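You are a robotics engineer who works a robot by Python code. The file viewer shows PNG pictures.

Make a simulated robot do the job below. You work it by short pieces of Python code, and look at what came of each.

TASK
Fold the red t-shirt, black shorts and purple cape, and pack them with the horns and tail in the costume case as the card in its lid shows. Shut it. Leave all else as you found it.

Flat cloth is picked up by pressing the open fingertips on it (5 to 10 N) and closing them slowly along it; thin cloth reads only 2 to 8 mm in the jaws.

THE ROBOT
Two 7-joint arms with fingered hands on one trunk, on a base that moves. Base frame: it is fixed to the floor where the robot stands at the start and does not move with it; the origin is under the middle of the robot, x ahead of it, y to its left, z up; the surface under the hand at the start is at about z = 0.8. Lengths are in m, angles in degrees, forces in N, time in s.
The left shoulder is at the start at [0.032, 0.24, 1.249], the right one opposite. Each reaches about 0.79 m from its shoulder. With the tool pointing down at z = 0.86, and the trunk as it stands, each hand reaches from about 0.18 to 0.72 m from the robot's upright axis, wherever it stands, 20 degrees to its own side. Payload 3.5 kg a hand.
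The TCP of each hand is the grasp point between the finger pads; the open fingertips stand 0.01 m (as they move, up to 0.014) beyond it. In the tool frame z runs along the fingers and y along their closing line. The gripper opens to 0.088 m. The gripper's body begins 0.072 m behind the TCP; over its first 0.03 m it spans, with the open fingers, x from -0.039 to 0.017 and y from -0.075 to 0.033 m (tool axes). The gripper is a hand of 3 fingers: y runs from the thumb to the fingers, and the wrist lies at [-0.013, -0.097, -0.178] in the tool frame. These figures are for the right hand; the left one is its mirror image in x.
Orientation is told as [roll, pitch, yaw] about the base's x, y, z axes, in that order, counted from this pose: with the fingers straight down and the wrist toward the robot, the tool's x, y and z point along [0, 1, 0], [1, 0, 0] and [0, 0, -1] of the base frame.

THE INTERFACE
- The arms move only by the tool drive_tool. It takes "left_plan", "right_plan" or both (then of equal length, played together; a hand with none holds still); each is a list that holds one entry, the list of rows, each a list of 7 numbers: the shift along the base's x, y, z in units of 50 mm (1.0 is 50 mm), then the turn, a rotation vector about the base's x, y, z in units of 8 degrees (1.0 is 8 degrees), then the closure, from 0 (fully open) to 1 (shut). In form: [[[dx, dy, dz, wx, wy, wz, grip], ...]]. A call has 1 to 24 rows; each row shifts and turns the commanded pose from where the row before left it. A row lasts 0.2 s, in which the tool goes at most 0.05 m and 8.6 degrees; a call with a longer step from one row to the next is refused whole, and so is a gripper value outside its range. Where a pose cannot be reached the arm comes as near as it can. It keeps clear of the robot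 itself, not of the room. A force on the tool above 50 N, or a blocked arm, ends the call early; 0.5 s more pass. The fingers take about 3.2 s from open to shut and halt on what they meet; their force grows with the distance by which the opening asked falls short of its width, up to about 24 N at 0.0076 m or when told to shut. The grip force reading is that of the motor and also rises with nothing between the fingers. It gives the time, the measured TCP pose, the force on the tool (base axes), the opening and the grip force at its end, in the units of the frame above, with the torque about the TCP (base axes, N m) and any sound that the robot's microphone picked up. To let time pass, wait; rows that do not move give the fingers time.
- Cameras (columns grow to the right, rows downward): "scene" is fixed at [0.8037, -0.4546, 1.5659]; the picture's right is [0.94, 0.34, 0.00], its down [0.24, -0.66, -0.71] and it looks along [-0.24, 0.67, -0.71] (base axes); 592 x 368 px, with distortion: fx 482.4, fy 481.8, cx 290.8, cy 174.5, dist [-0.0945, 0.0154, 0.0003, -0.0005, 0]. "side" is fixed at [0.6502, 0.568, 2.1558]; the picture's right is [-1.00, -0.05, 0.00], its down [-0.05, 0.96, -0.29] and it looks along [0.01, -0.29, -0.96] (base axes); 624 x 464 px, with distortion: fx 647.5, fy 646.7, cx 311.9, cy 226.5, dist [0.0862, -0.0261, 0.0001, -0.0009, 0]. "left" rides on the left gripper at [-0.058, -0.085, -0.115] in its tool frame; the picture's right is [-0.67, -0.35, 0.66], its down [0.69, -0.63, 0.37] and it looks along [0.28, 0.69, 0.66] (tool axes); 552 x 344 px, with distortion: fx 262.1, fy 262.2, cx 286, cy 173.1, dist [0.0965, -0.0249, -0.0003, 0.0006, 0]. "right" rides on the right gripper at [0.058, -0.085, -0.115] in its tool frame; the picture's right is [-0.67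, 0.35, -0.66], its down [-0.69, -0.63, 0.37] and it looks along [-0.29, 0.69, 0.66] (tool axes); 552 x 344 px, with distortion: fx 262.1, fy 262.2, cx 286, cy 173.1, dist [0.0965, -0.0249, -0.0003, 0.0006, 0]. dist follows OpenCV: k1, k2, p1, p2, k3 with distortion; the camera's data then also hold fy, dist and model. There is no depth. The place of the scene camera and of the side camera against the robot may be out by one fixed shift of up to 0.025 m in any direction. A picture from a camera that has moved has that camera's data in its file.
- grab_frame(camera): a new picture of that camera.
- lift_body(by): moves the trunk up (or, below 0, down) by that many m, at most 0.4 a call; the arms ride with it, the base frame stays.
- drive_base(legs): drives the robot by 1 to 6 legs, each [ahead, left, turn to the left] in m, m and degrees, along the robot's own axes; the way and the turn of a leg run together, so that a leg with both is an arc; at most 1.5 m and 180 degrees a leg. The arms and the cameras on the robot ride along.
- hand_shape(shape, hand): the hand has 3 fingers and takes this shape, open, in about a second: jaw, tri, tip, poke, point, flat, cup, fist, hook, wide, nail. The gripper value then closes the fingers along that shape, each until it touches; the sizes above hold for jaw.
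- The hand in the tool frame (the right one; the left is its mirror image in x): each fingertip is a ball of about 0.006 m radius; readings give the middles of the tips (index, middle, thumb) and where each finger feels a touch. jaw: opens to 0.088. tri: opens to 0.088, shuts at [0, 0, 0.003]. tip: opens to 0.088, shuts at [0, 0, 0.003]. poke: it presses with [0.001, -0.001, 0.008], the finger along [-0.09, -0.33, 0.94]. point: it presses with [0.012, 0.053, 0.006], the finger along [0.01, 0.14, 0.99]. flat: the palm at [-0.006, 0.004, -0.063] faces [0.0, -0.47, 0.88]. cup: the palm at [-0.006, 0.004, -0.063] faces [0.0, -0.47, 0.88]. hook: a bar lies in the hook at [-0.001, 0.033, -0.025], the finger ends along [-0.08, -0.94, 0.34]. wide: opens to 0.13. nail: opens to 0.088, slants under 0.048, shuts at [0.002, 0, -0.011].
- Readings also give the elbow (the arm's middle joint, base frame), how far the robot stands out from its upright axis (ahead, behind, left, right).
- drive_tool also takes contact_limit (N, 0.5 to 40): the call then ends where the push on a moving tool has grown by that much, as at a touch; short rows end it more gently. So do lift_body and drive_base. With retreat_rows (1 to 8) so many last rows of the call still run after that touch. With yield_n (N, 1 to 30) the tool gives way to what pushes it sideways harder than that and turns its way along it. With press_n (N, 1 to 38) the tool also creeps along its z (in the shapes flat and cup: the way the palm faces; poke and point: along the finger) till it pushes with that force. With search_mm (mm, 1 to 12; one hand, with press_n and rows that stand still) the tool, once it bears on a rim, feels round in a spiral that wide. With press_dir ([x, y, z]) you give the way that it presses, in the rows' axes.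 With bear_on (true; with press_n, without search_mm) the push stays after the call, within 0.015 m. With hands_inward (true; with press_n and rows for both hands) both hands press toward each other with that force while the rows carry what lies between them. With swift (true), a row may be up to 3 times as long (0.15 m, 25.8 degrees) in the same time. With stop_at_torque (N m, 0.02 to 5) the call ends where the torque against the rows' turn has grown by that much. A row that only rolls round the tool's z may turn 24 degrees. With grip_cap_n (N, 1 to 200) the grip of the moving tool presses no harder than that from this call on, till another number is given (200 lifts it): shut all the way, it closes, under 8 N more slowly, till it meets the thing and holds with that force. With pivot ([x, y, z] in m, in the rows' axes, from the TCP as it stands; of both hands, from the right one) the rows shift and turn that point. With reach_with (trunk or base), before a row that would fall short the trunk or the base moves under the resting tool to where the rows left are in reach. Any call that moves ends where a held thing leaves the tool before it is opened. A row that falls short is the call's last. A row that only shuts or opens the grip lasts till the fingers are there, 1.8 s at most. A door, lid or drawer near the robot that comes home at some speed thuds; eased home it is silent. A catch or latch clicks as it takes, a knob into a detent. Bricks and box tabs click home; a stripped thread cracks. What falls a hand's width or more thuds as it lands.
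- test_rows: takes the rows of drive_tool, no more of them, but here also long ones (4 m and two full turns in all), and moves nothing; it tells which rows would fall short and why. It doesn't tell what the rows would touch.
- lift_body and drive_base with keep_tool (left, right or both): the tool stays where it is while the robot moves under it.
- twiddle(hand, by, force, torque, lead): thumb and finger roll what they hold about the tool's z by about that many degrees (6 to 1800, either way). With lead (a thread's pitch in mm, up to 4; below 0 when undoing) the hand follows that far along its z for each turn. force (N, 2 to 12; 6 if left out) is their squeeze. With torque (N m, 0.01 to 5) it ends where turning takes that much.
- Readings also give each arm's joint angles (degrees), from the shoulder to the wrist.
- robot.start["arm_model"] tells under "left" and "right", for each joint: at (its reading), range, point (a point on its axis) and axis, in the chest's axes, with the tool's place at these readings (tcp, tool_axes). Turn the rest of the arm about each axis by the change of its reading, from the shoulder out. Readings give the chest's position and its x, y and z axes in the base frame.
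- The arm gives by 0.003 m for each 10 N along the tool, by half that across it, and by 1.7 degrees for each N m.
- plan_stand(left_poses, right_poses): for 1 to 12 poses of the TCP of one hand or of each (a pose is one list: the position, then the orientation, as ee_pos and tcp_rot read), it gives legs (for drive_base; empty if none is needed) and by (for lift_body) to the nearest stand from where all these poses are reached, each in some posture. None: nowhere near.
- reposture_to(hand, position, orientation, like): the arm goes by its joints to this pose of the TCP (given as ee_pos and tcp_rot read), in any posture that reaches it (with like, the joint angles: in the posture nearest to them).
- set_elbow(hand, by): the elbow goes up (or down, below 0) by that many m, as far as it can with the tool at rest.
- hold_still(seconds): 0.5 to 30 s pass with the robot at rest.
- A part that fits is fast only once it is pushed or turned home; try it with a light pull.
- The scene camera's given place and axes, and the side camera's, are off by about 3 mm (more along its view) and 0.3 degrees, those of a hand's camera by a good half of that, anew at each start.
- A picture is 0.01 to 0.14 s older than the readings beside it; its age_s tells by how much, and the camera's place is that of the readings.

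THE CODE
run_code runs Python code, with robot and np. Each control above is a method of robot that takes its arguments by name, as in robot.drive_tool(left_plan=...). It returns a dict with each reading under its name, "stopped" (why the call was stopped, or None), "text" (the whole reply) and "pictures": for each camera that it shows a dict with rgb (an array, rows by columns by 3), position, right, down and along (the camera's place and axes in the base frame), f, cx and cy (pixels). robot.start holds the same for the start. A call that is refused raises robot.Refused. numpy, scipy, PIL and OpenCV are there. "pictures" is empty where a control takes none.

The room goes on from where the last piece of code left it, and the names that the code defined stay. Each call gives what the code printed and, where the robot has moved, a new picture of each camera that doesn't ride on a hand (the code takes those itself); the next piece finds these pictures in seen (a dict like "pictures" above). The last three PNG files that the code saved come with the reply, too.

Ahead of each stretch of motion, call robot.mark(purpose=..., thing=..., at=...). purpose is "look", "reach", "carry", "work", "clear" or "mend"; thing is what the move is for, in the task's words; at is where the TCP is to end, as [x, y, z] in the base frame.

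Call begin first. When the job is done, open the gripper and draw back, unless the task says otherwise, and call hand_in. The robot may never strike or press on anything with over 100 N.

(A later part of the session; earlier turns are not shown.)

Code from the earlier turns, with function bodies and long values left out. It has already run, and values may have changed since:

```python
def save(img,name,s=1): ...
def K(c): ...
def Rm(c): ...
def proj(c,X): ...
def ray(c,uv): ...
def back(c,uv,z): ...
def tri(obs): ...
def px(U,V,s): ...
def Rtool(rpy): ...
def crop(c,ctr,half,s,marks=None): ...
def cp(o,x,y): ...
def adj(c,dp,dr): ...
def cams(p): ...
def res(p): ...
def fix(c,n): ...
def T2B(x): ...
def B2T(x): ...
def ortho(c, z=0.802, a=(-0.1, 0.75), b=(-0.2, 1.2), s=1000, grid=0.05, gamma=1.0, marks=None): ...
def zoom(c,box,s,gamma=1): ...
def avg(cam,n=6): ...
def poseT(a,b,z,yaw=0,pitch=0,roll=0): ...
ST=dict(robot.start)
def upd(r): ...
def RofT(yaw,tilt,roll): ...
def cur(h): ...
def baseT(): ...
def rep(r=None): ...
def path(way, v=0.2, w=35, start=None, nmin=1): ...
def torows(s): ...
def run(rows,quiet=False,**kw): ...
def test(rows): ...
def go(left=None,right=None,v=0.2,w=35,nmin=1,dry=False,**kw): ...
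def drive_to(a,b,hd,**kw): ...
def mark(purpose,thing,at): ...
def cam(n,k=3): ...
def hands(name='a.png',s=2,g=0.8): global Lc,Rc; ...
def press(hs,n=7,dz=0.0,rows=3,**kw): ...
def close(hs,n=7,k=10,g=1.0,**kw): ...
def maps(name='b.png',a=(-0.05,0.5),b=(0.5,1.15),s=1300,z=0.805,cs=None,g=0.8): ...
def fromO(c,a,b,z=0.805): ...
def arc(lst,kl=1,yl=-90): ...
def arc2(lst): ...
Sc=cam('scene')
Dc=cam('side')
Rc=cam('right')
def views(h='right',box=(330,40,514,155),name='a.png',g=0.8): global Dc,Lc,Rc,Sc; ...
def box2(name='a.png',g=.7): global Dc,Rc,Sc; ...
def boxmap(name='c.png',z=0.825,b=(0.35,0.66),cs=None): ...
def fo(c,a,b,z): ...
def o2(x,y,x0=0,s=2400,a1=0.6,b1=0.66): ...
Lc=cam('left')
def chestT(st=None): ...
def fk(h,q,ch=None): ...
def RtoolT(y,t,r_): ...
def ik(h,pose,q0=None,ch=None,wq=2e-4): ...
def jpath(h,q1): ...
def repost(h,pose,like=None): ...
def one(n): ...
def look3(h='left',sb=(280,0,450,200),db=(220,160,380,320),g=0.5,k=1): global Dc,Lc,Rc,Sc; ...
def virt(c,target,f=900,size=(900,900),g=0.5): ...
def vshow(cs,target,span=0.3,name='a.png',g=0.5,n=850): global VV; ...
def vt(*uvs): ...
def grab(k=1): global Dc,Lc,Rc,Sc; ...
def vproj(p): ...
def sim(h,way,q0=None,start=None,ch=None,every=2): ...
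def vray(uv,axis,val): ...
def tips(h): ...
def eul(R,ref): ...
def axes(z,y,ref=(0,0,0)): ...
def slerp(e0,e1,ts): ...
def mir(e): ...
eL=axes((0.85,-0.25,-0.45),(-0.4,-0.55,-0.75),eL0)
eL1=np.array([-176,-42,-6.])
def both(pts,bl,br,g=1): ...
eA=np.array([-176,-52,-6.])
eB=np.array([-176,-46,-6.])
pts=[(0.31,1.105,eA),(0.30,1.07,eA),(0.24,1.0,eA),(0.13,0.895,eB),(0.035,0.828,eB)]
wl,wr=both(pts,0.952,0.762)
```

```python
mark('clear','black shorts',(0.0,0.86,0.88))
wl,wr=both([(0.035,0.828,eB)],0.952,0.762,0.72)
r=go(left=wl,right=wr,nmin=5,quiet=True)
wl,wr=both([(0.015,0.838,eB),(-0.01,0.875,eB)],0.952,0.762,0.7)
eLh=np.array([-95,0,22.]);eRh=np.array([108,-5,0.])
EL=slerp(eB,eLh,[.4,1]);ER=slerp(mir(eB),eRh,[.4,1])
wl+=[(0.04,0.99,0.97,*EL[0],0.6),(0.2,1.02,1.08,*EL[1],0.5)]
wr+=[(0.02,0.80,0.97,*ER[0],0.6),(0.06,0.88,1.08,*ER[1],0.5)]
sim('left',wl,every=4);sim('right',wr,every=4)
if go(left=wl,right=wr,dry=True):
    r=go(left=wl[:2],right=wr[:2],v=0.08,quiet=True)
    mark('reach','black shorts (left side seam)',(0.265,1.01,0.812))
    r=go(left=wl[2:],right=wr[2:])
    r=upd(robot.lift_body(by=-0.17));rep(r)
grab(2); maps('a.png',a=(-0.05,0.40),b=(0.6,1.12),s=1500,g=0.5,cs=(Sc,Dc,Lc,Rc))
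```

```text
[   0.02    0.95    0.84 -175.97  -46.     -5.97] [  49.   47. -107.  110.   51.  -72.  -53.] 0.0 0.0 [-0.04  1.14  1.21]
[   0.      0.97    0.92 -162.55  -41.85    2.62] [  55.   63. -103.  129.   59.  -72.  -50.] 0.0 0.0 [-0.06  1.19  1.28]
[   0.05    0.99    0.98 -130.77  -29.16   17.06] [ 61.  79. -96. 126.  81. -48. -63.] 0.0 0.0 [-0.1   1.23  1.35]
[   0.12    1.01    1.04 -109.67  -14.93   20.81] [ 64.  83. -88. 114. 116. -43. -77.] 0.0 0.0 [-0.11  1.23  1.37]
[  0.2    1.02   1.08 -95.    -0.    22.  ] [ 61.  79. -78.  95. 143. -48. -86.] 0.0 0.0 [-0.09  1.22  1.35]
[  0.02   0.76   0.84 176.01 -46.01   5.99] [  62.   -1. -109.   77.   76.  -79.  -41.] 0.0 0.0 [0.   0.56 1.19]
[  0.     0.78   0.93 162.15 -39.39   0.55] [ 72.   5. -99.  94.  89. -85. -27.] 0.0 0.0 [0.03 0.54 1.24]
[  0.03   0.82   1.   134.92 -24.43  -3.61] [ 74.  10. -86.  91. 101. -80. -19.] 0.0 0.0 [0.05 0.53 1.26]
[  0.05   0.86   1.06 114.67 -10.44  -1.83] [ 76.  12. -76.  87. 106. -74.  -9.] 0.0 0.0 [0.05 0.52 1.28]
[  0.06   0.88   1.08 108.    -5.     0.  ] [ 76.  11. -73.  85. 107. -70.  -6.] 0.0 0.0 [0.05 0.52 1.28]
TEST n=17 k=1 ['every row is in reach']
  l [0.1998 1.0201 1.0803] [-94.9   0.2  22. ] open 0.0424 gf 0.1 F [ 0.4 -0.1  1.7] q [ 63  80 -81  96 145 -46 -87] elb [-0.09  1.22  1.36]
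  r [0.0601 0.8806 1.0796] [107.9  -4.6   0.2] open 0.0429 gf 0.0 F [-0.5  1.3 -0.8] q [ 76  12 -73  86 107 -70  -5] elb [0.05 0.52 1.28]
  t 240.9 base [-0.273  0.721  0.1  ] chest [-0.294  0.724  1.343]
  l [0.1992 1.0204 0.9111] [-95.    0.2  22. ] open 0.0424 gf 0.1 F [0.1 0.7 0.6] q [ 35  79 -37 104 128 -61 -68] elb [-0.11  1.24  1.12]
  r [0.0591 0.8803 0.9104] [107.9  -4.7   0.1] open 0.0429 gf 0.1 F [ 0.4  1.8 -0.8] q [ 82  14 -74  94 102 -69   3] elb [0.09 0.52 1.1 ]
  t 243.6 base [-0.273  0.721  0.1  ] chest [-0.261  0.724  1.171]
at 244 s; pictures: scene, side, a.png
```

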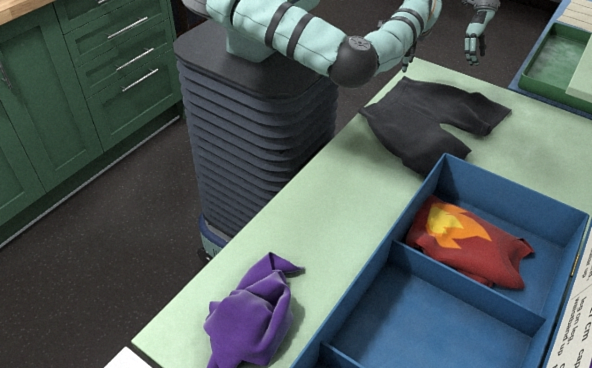

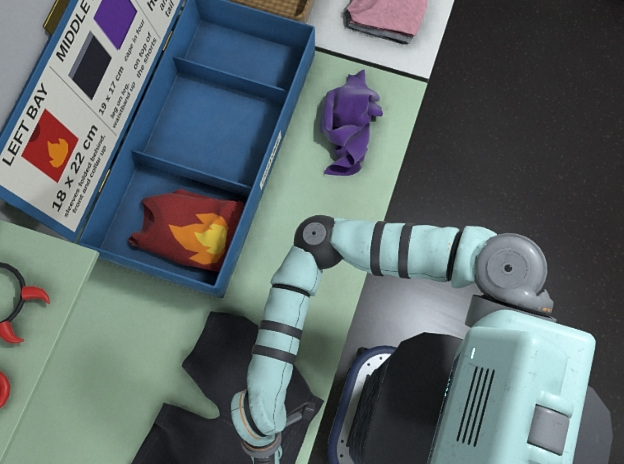

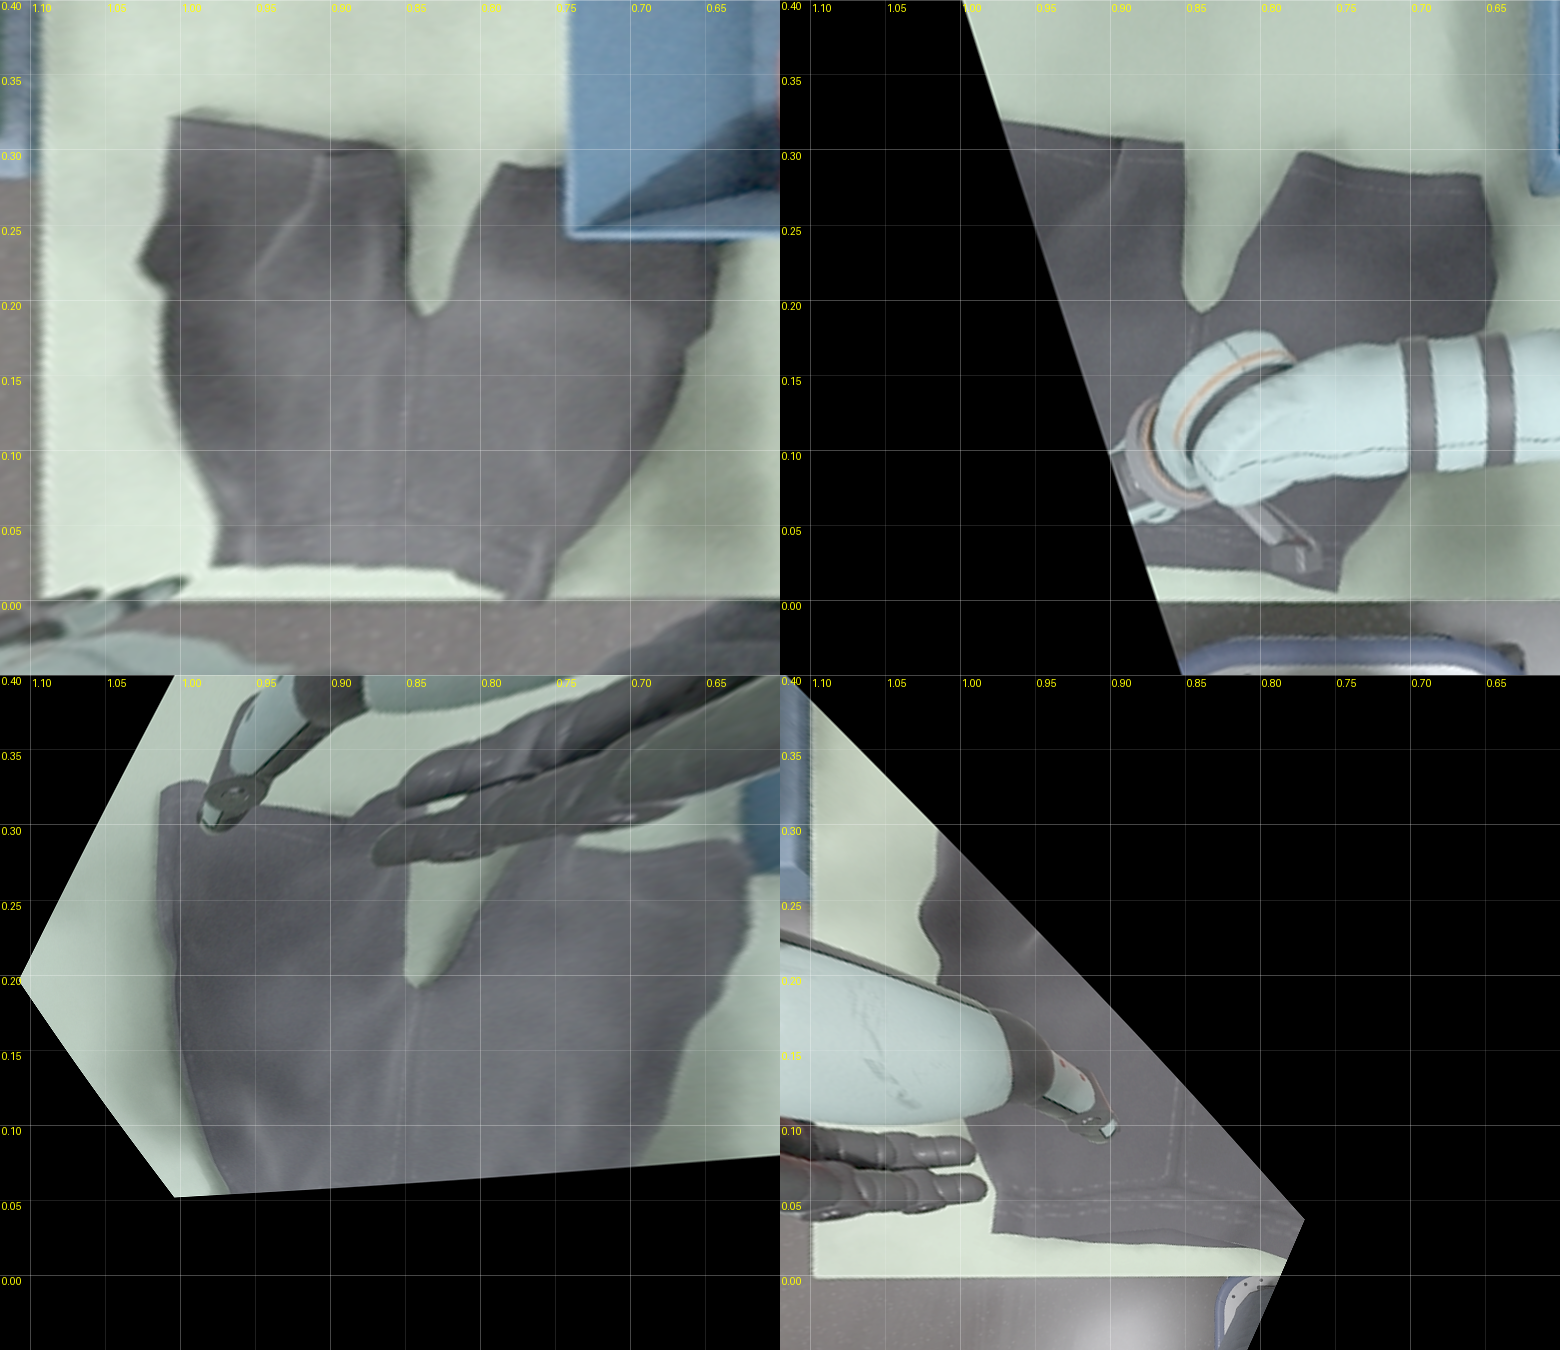

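```python
P0=np.array([0,0.863]);nn=np.array([0.109,0.994])
def foldpath(p,eu0,eu1,n,P0,k=0.75,z0=0.812,z1=0.822,short=0.006,ths=(25,55,90,125,155,180)):
    p=np.array(p);d=(p-P0)@n;c=p-d*n;o=[]
    for th in ths:
        t=th/180;r_=d-np.sign(d)*short*t;q=c+n*r_*np.cos(np.radians(th))
        e=np.array(eu0)*(1-t)+np.array(eu1)*t
        o.append((q[0],q[1],z0+(z1-z0)*t+k*abs(d)*np.sin(np.radians(th)),*e,1))
    return o
gl=(0.274,1.009,0.824,-96,5,8,0.5);gr=(0.052,0.968,0.824,84,-6,0,0.5)
fl=foldpath((0.272,0.995),gl[3:6],(-96,-15,15),nn,P0);fr=foldpath((0.05,0.954),gr[3:6],(84,35,0),nn,P0)
al=[(0.26,1.012,0.87,-96,4,12,0.5),gl];ar=[(0.053,0.955,0.875,90,-6,0,0.5),gr]
sim('left',al+fl,every=3);sim('right',ar+fr,every=3)
if go(left=al+fl,right=ar+fr,dry=True):
    r=go(left=al,right=ar,v=[0.15,0.08],quiet=True)
    r=press(['left','right'],7,0.006,press_dir=[0,0,-1])
    hands('b.png',1.6,0.5)
```

```text
[  0.22   1.02   0.9  -95.41   1.5   18.86] [ 41.  73. -40.  96. 131. -67. -68.] 0.0001 0.0 [-0.08  1.23  1.11]
[  0.27   1.     0.83 -96.     4.51   8.17] [ 52.  53. -48.  62. 138. -83. -72.] 0.0 0.0 [-0.01  1.16  1.06]
[  0.26   0.92   0.92 -96.    -1.58  10.3 ] [ 61.  58. -53.  86. 126. -76. -47.] 0.0 0.0 [0.01 1.16 1.11]
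[  0.25   0.8    0.93 -96.    -6.45  12.01] [ 72.  47. -61.  92. 111. -73. -26.] 0.0 0.0 [0.06 1.1  1.12]
[  0.24   0.7    0.88 -96.   -11.83  13.89] [ 75.  29. -69.  84.  95. -70. -16.] 0.0 0.0 [0.08 1.01 1.09]
[  0.24   0.68   0.82 -96.   -15.    15.  ] [ 72.  22. -72.  76.  87. -67. -17.] 0.0 0.0 [0.08 0.98 1.06]
[  0.06   0.9    0.91 104.    -5.08   0.07] [ 83.  11. -75.  91.  99. -68.   8.] 0.0 0.0 [0.09 0.54 1.11]
[ 0.05  0.96  0.84 85.72 -6.    0.  ] [ 81.  -3. -81.  75.  81. -61.  28.] 0.0 0.0 [0.06 0.6  1.07]
[ 0.04  0.9   0.88 84.    8.4   0.  ] [ 71.  16. -77. 104.  64. -56.  37.] 0.0 0.0 [0.07 0.49 1.05]
[ 0.03  0.79  0.87 84.   25.14  0.  ] [ 52.  41. -75. 123.  48. -32.  22.] 0.0001 0.0 [0.01 0.34 1.01]
[ 0.03  0.77  0.82 84.   35.    0.  ] [ 46.  45. -81. 115.  39.  -5.   9.] 0.0 0.0 [-0.02  0.32  1.  ]
TEST n=16 k=1 ['every row is in reach']
  left_touch [None, None, [-0.0028, -0.0316, 0.0104]]
  right_touch [[0.008, 0.0294, 0.0094], [-0.0055, 0.0266, 0.01], None]
  l [0.2745 1.0087 0.812 ] [-96.    4.6   8. ] open 0.0427 gf 0.0 F [-0.5  0.8  6.2] q [ 51  51 -46  59 137 -84 -74] elb [-0.01  1.15  1.05]
  r [0.0523 0.9683 0.8122] [84.3 -5.6 -0.1] open 0.0432 gf 0.1 F [1.4 0.7 7.6] q [ 84  -5 -90  72  80 -51  30] elb [0.05 0.61 1.08]
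  t 246.9 base [-0.273  0.721  0.1  ] chest [-0.261  0.723  1.172]
at 247 s; pictures: scene, side, b.png
```

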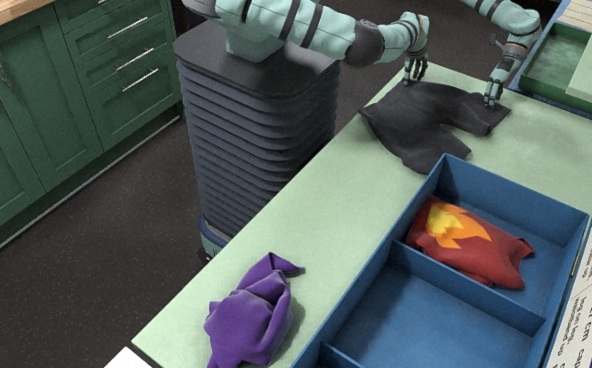

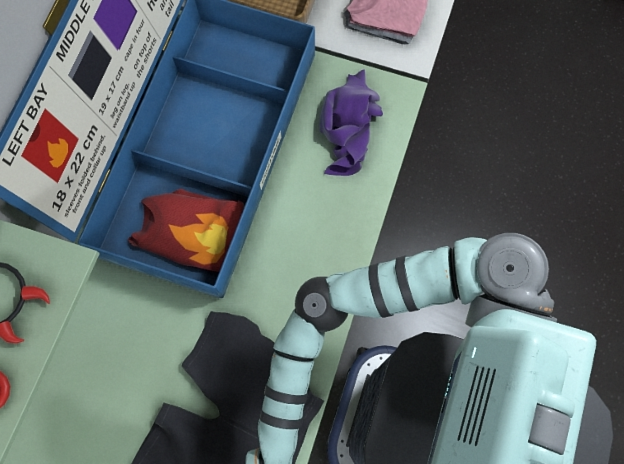

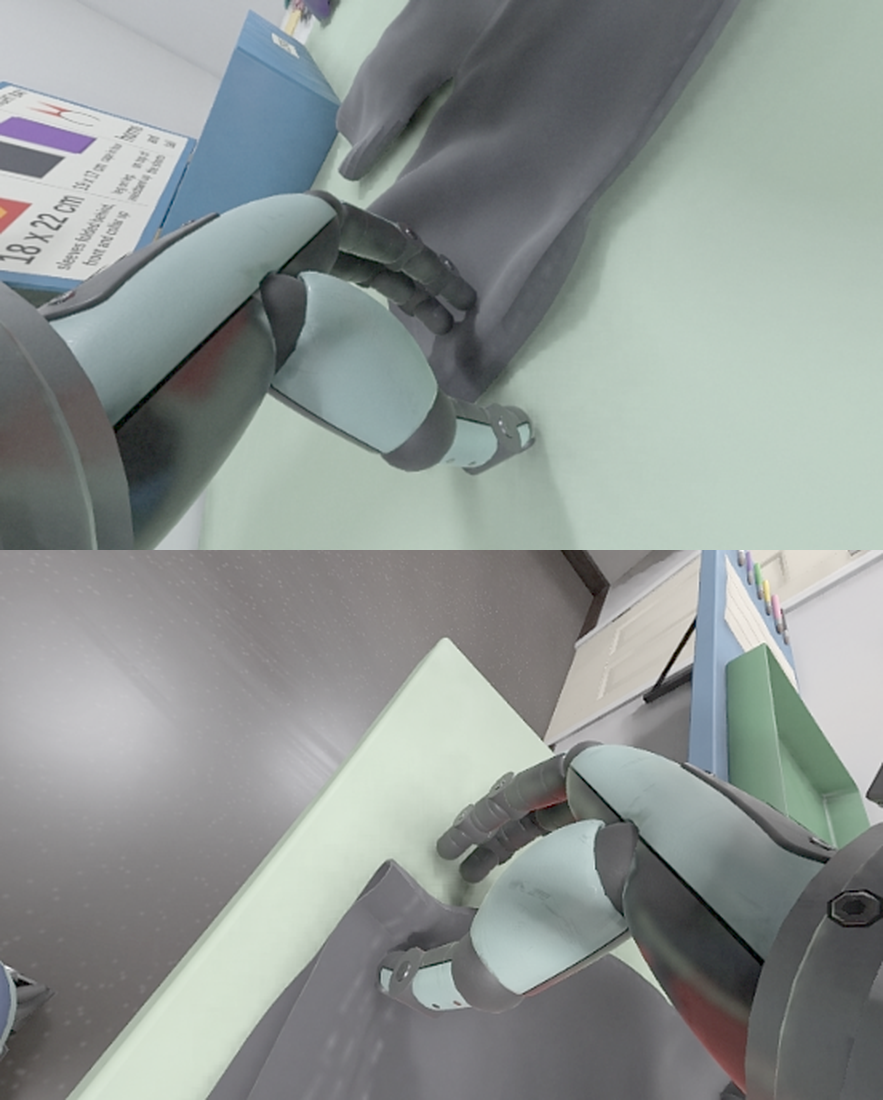

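```python
cl=cur('left');cr=cur('right')
wl=[(cl[0]-0.0015,cl[1]-0.014,cl[2],*cl[3:6],1.0)];wr=[(cr[0]-0.0015,cr[1]-0.014,cr[2],*cr[3:6],1.0)]
r=go(left=wl,right=wr,nmin=11,press_n=5,press_dir=[0,0,-1],quiet=True)
r=close(['left','right'],0,1)
hands('b.png',1.6,0.5)
```

```text
right_touch [[0.0066, 0.0087, 0.0088], None, None]
  l [0.2736 0.9947 0.8107] [-95.9   4.9   8. ] open 0.0038 gf 23.9 F [0.9 1.1 7.2] q [ 51  51 -47  60 136 -83 -73] elb [-0.01  1.15  1.05]
  r [0.0501 0.9544 0.8098] [84.4 -5.9 -0.1] open 0.0051 gf 23.6 F [-2.4  1.1  8. ] q [ 84  -2 -90  76  79 -51  32] elb [0.06 0.6  1.08]
  t 250.4 base [-0.273  0.721  0.1  ] chest [-0.262  0.723  1.171]
at 251 s; pictures: scene, side, b.png
```

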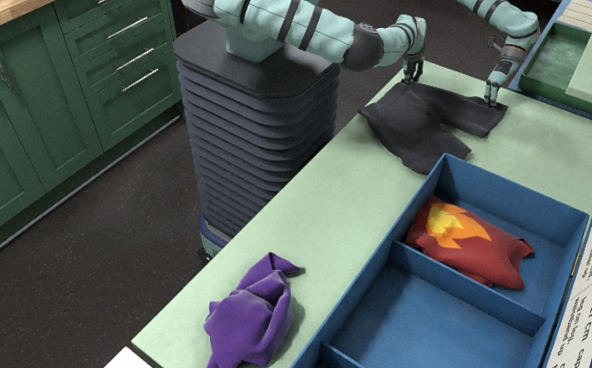

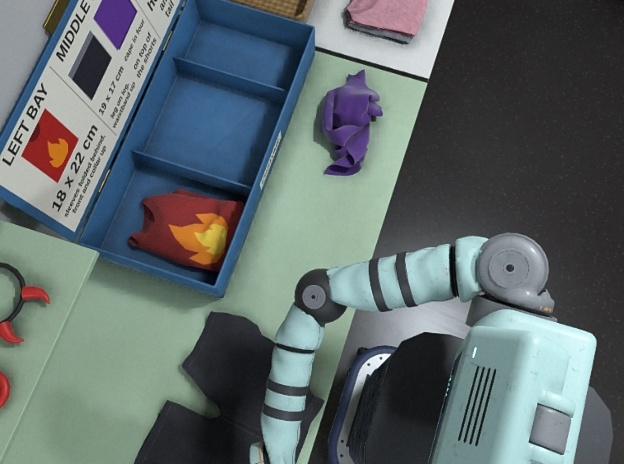

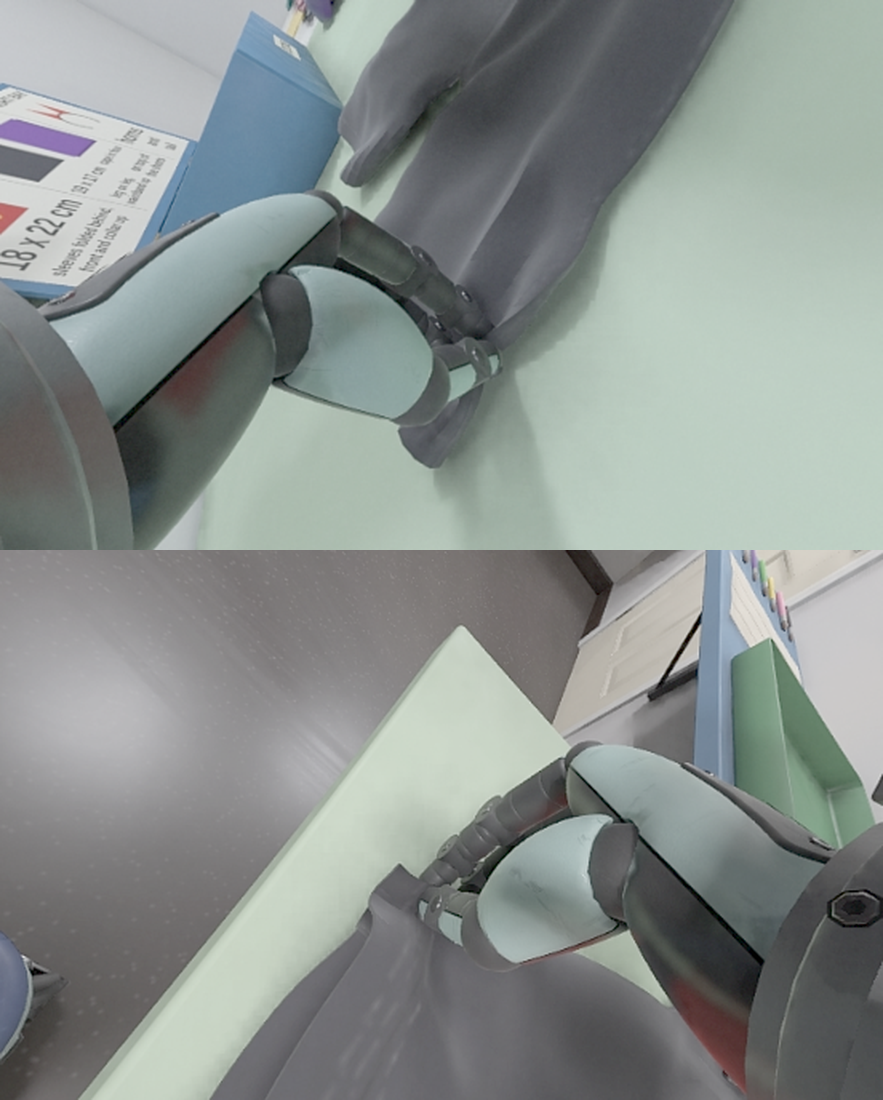

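```python
fl=foldpath((0.2736,0.997),gl[3:6],(-96,-15,15),nn,P0,k=0.72,ths=(25,55,90,125,160));fr=foldpath((0.05,0.957),gr[3:6],(84,35,0),nn,P0,k=0.72,ths=(25,55,90,125,160))
print(np.round(fl[-1],3),np.round(fr[-1],3))
mark('work','black shorts (fold leg on leg)',(0.24,0.68,0.82))
r=go(left=fl,right=fr,v=0.11)
grab(1); maps('a.png',a=(-0.05,0.40),b=(0.55,1.0),s=1500,g=0.5,cs=(Sc,Dc,Lc,Rc)); hands('b.png',1.6,0.5)
```

```text
[  0.24    0.688   0.861 -96.    -12.778  14.222   1.   ] [ 0.03   0.771  0.845 84.    30.444  0.     1.   ]
  l [0.2394 0.6869 0.8588] [-96.  -12.8  14.1] open 0.0027 gf 24.3 F [-1.3  0.9  3.4] q [ 74  26 -69  81  92 -70 -16] elb [0.08 1.   1.08]
  r [0.0313 0.7713 0.8421] [83.7 30.2  0.2] open 0.0 gf 23.7 F [-0.8  1.3  0.1] q [ 51  46 -82 121  32 -16  26] elb [-0.01  0.32  1.02]
  t 255.8 base [-0.273  0.721  0.1  ] chest [-0.26   0.721  1.172]
at 256 s; pictures: scene, side, a.png, b.png
```

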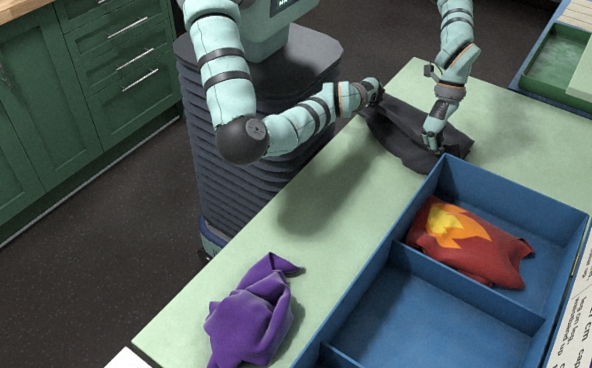

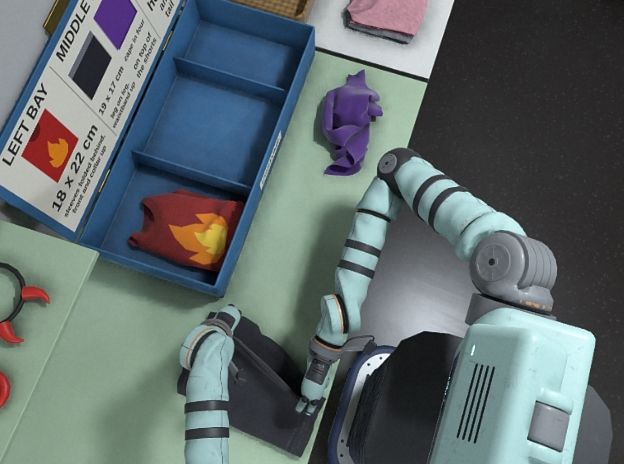

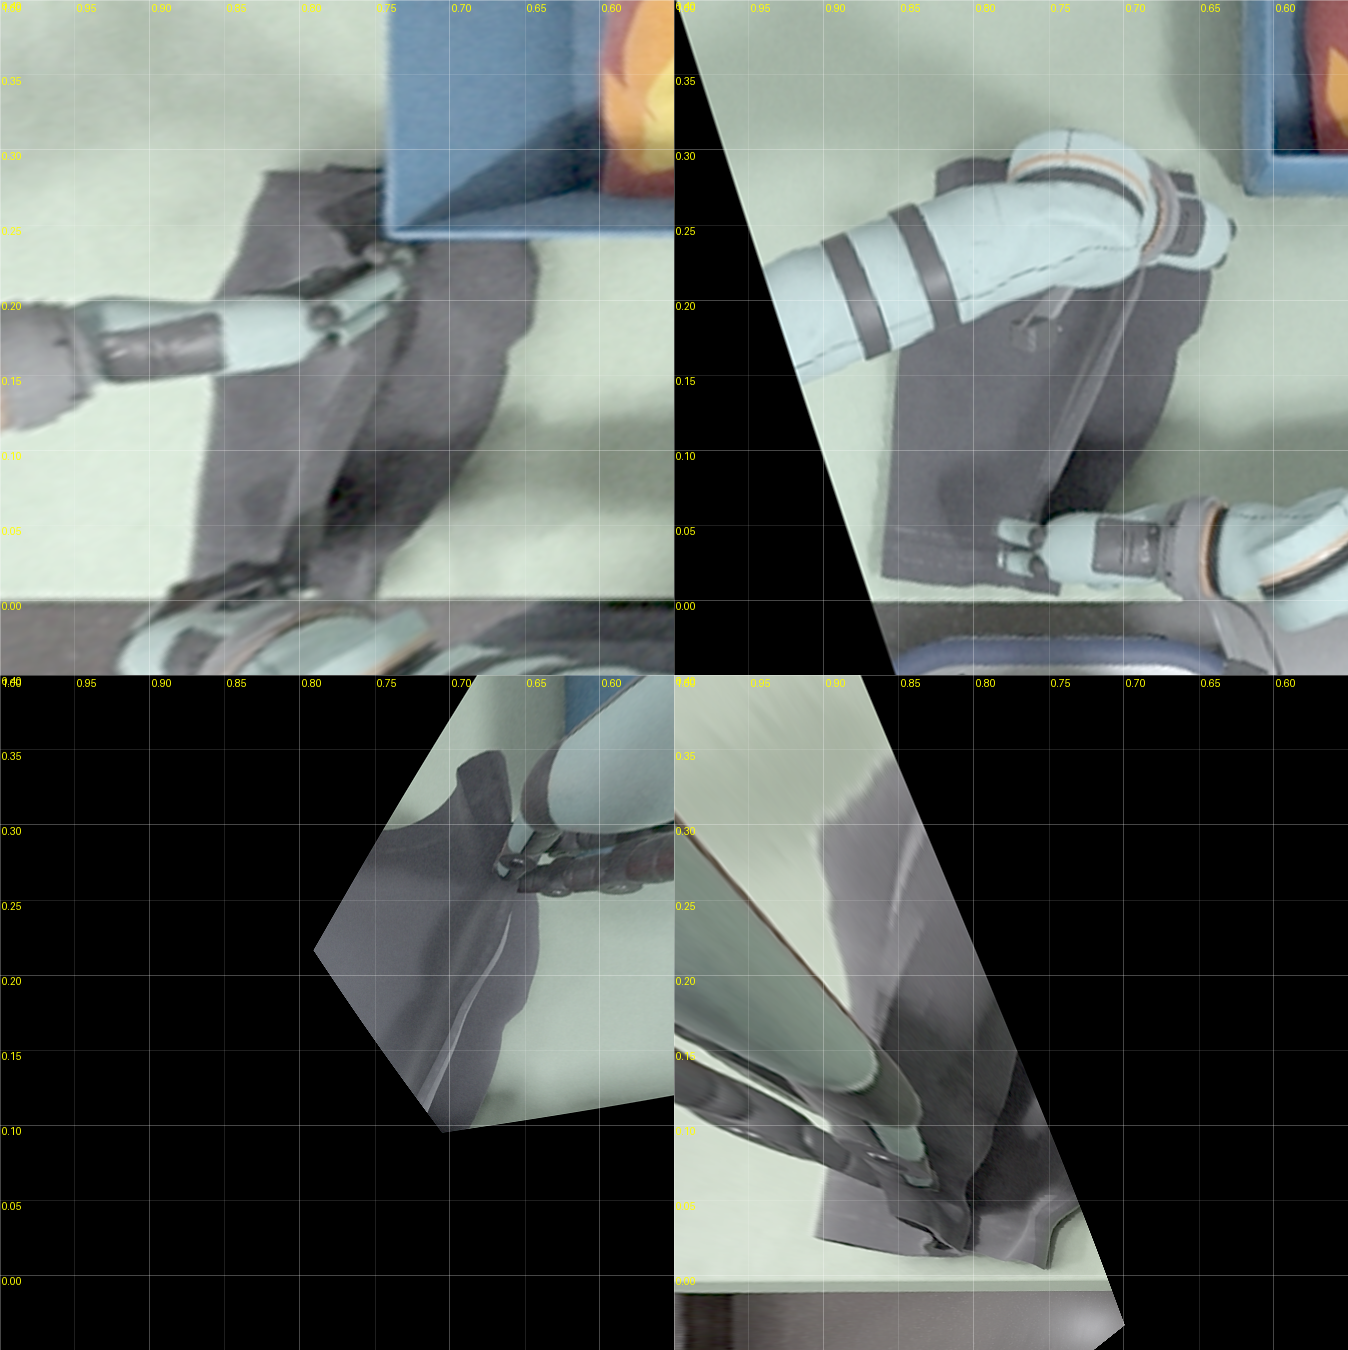

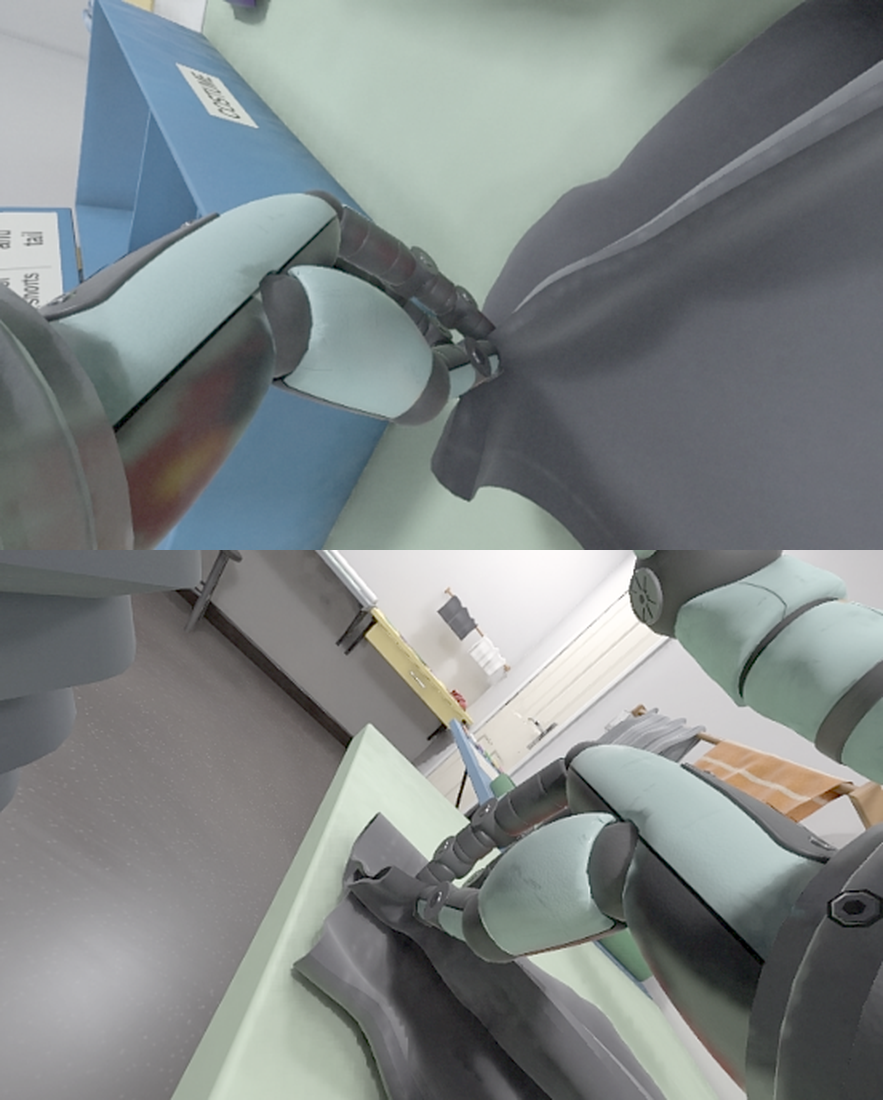

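```python
wl=[(0.237,0.664,0.826,-96,-15,15,1)];wr=[(0.029,0.757,0.826,84,35,0,1)]
r=go(left=wl,right=wr,v=0.06,quiet=True)
mark('clear','black shorts',(0.2,0.64,0.95))
r=go(left=[(0.237,0.662,0.826,-96,-12,15,0.72)],right=[(0.029,0.755,0.826,84,30,0,0.72)],nmin=5,quiet=True)
wl=[(0.232,0.630,0.822,-96,-8,15,0.7),(0.22,0.625,0.86,-96,-5,15,0.6),(0.19,0.70,0.98,-96,0,15,0.5)]
wr=[(0.026,0.72,0.820,84,22,0,0.7),(0.024,0.70,0.85,80,22,0,0.6),(0.0,0.62,0.92,55,20,0,0.5)]
r=go(left=wl,right=wr,v=[0.06,0.1,0.2])
grab(2); maps('a.png',a=(-0.05,0.40),b=(0.55,1.0),s=1500,g=0.5,cs=(Sc,Dc,Lc,Rc)); hands('b.png',1.6,0.5)
```

```text
l [0.1941 0.6846 0.9601] [-95.9  -0.5  15. ] open 0.0424 gf 0.1 F [0.6 0.5 3. ] q [ 75  37 -61 103  96 -68  -6] elb [0.07 1.05 1.11]
  r [0.0123 0.6589 0.8902] [67.4 21.4  0.2] open 0.0424 gf 0.1 F [-0.3  1.8 -0.5] q [  7  46 -33 144  63 -60   9] elb [-0.19  0.28  0.95]
  t 262.1 base [-0.273  0.721  0.1  ] chest [-0.261  0.721  1.171]
at 262 s; pictures: scene, side, a.png, b.png
```

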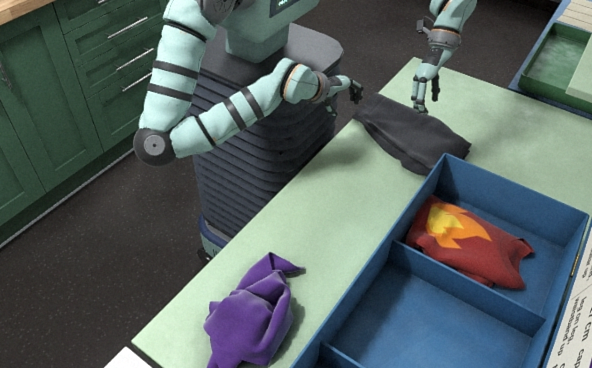

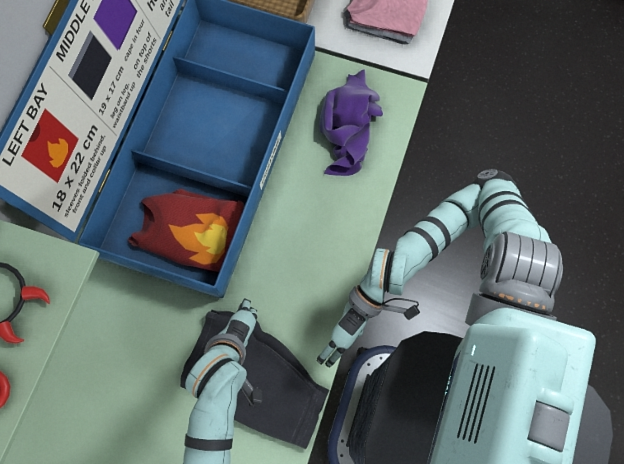

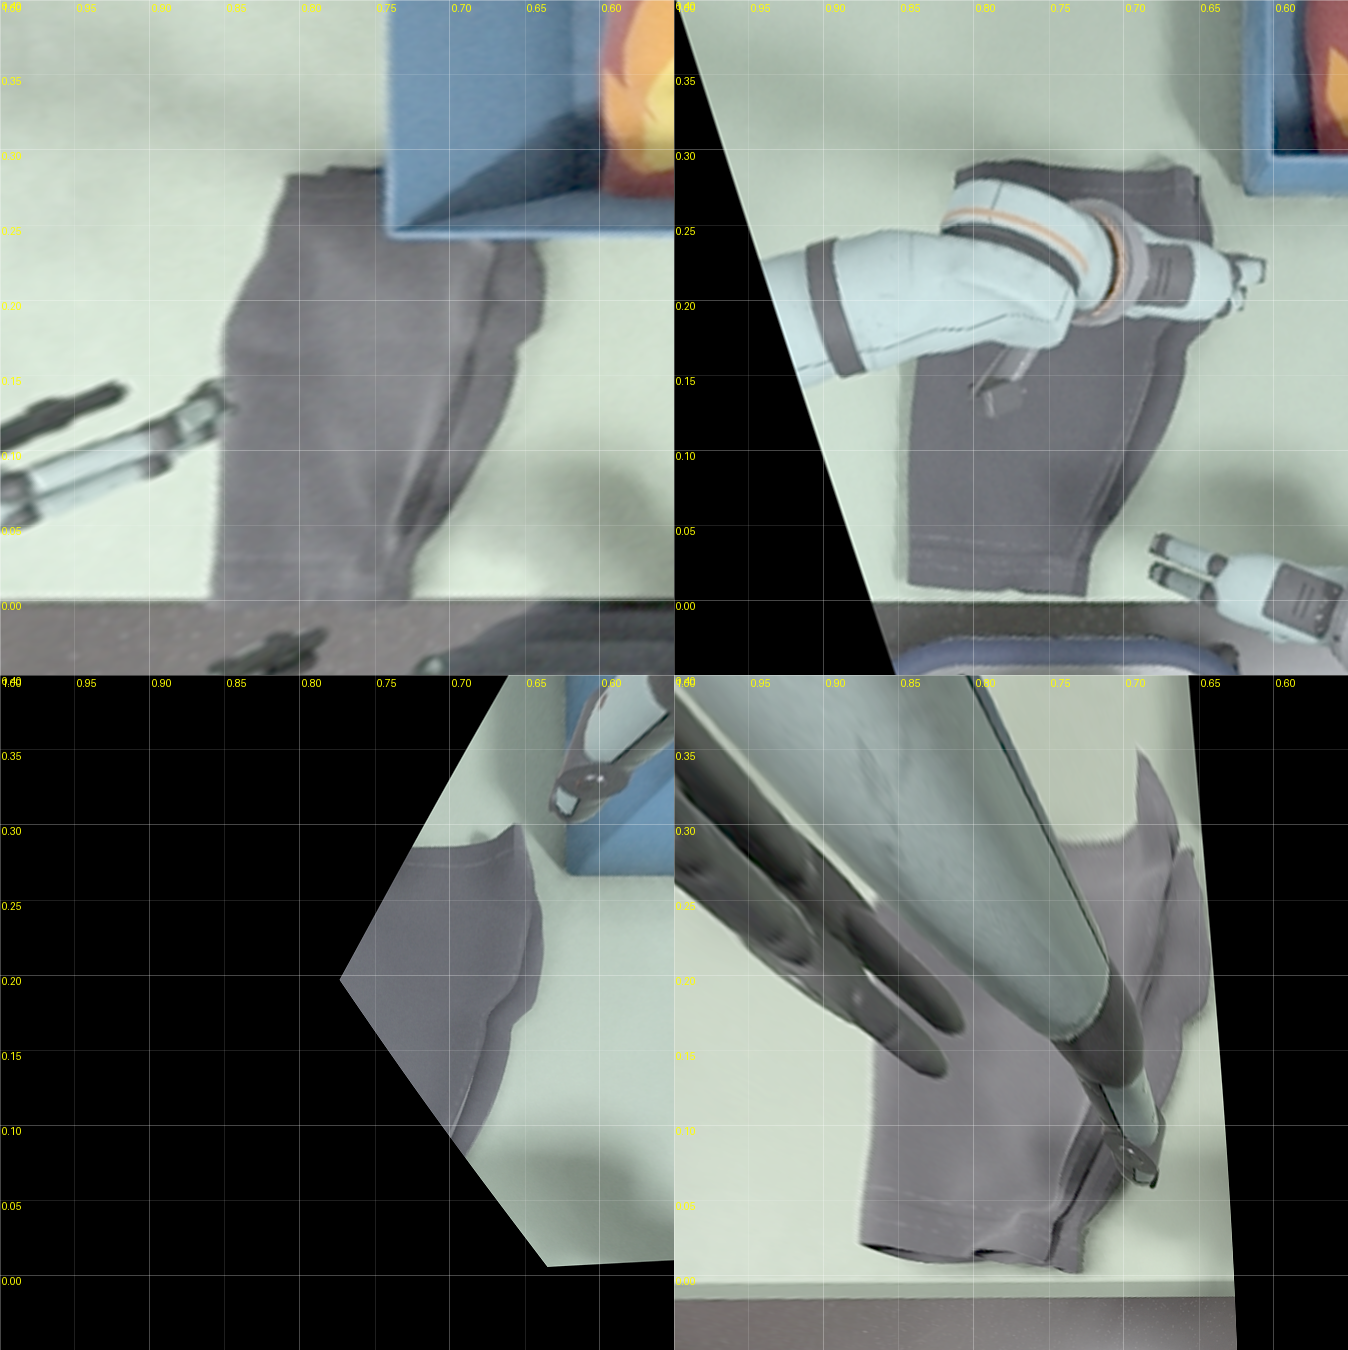

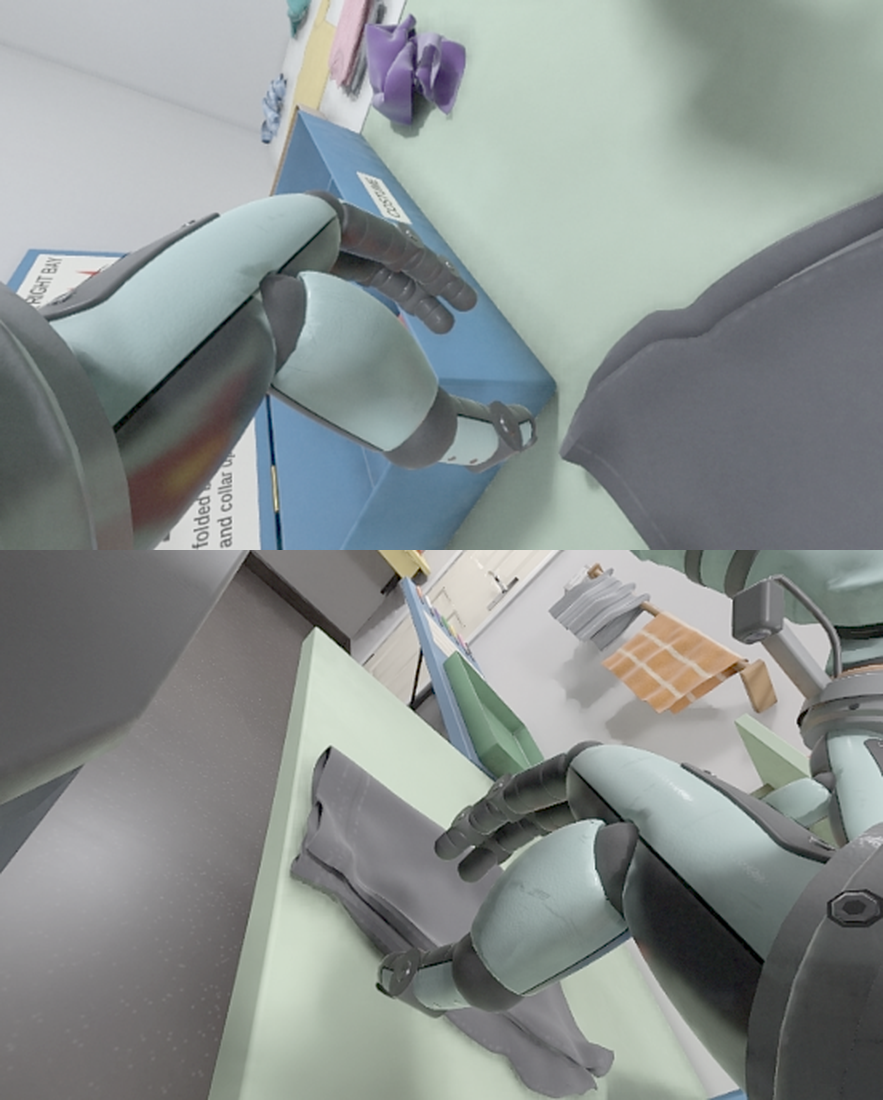

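```python
print(r['stopped'],[l for l in r['text'].split('\n')[:3]],ST['trunk travel left (down, up)'],ST['stands out'])
mark('reach','black shorts (waistband)',(0.007,0.772,0.795))
r=drive_to(-0.42,0.56,0)
wl=[(0.03,0.68,0.95,-45,22,8,0.4),(0.0,0.772,0.845,0,40,0,0.32)]
wr=[(-0.08,0.42,0.95,55,25,0,0.5),(-0.04,0.38,1.0,40,25,0,0.5)]
sim('left',wl+[(0.0065,0.772,0.794,0,40,0,0.32),(-0.022,0.772,0.794,0,40,0,0.32),(0.1,0.772,1.0,0,40,0,0.32),(0.12,0.772,1.22,0,40,0,0.32)],every=4)
if go(left=wl,right=wr,dry=True): r=go(left=wl,right=wr,w=40)
grab(2); maps('a.png',a=(-0.05,0.35),b=(0.6,0.95),s=1800,g=0.5,cs=(Sc,Dc)); hands('b.png',1.6,0.5)
```

```text
None ['clock: 262.1', 'left_ee_pos: [0.7828, 0.412, 0.9601]', 'left_tcp_rot: [15.0, 0.5, -111.5]'] [-0.248, 0.207] [0.49, 0.26, 0.39, 0.52]
  l [0.0483 0.519  0.9609] [-96.   -0.6  15.1] open 0.0424 gf 0.1 F [-1.1  0.9  2.3] q [ 75  37 -61 103  96 -68  -6] elb [-0.07  0.89  1.11]
  r [-0.1331  0.4935  0.8905] [67.4 21.5  0.1] open 0.0424 gf 0.1 F [ 0.1  1.7 -0.7] q [  7  46 -33 144  63 -60   9] elb [-0.33  0.11  0.95]
  t 264.3 base [-0.418  0.558  0.2  ] chest [-0.407  0.556  1.171]
[  0.05   0.53   0.96 -93.19   0.72  14.77] [ 73.  39. -61. 105.  94. -67.  -4.] 0.0 0.0 [-0.08  0.9   1.11]
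[  0.04   0.61   0.96 -70.19  11.15  11.76] [ 57.  54. -52. 121.  75. -59.  19.] 0.0 0.0 [-0.14  0.99  1.08]
[  0.03   0.68   0.95 -46.38  21.42   8.22] [ 34.  59. -37. 133.  50. -59.  43.] 0.0 0.0 [-0.22  1.03  1.04]
[  0.01   0.74   0.91 -15.64  33.85   2.89] [  3.  44. -25. 138.   9. -60.  61.] 0.0 0.0 [-0.35  1.    0.94]
[ 0.    0.77  0.82  0.   40.    0.  ] [-11.  28. -25. 123. -33. -42.  75.] 0.0001 0.0 [-0.43  0.93  0.9 ]
[ 0.01  0.77  0.84  0.   40.    0.  ] [ -9.  30. -25. 125. -29. -44.  73.] 0.0001 0.0 [-0.42  0.93  0.9 ]
[ 0.1   0.77  0.99  0.   40.    0.  ] [ 17.  34. -17. 132.  13. -75.  64.] 0.0 0.0 [-0.28  0.95  0.92]
[ 0.12  0.77  1.13  0.   40.    0.  ] [  39.   33.   -6.  133.   42. -105.   65.] 0.0 0.0 [-0.17  0.93  0.97]
[ 0.12  0.77  1.22  0.   40.    0.  ] [  56.   33.   -1.  128.   58. -123.   71.] 0.0 0.0 [-0.11  0.91  1.04]
TEST n=16 k=1 ['right hand would fall short: row 5, 8, 10, 12, 14, 16 (row 5: joint 4 at its end (1 is at the shoulder); short by 0.007 m and 1.0 degrees; another posture of the arm reaches the last pose; with reach_with the robot looks for a place from which the rows are in reach)']
at 264 s; pictures: scene, side, a.png, b.png
```

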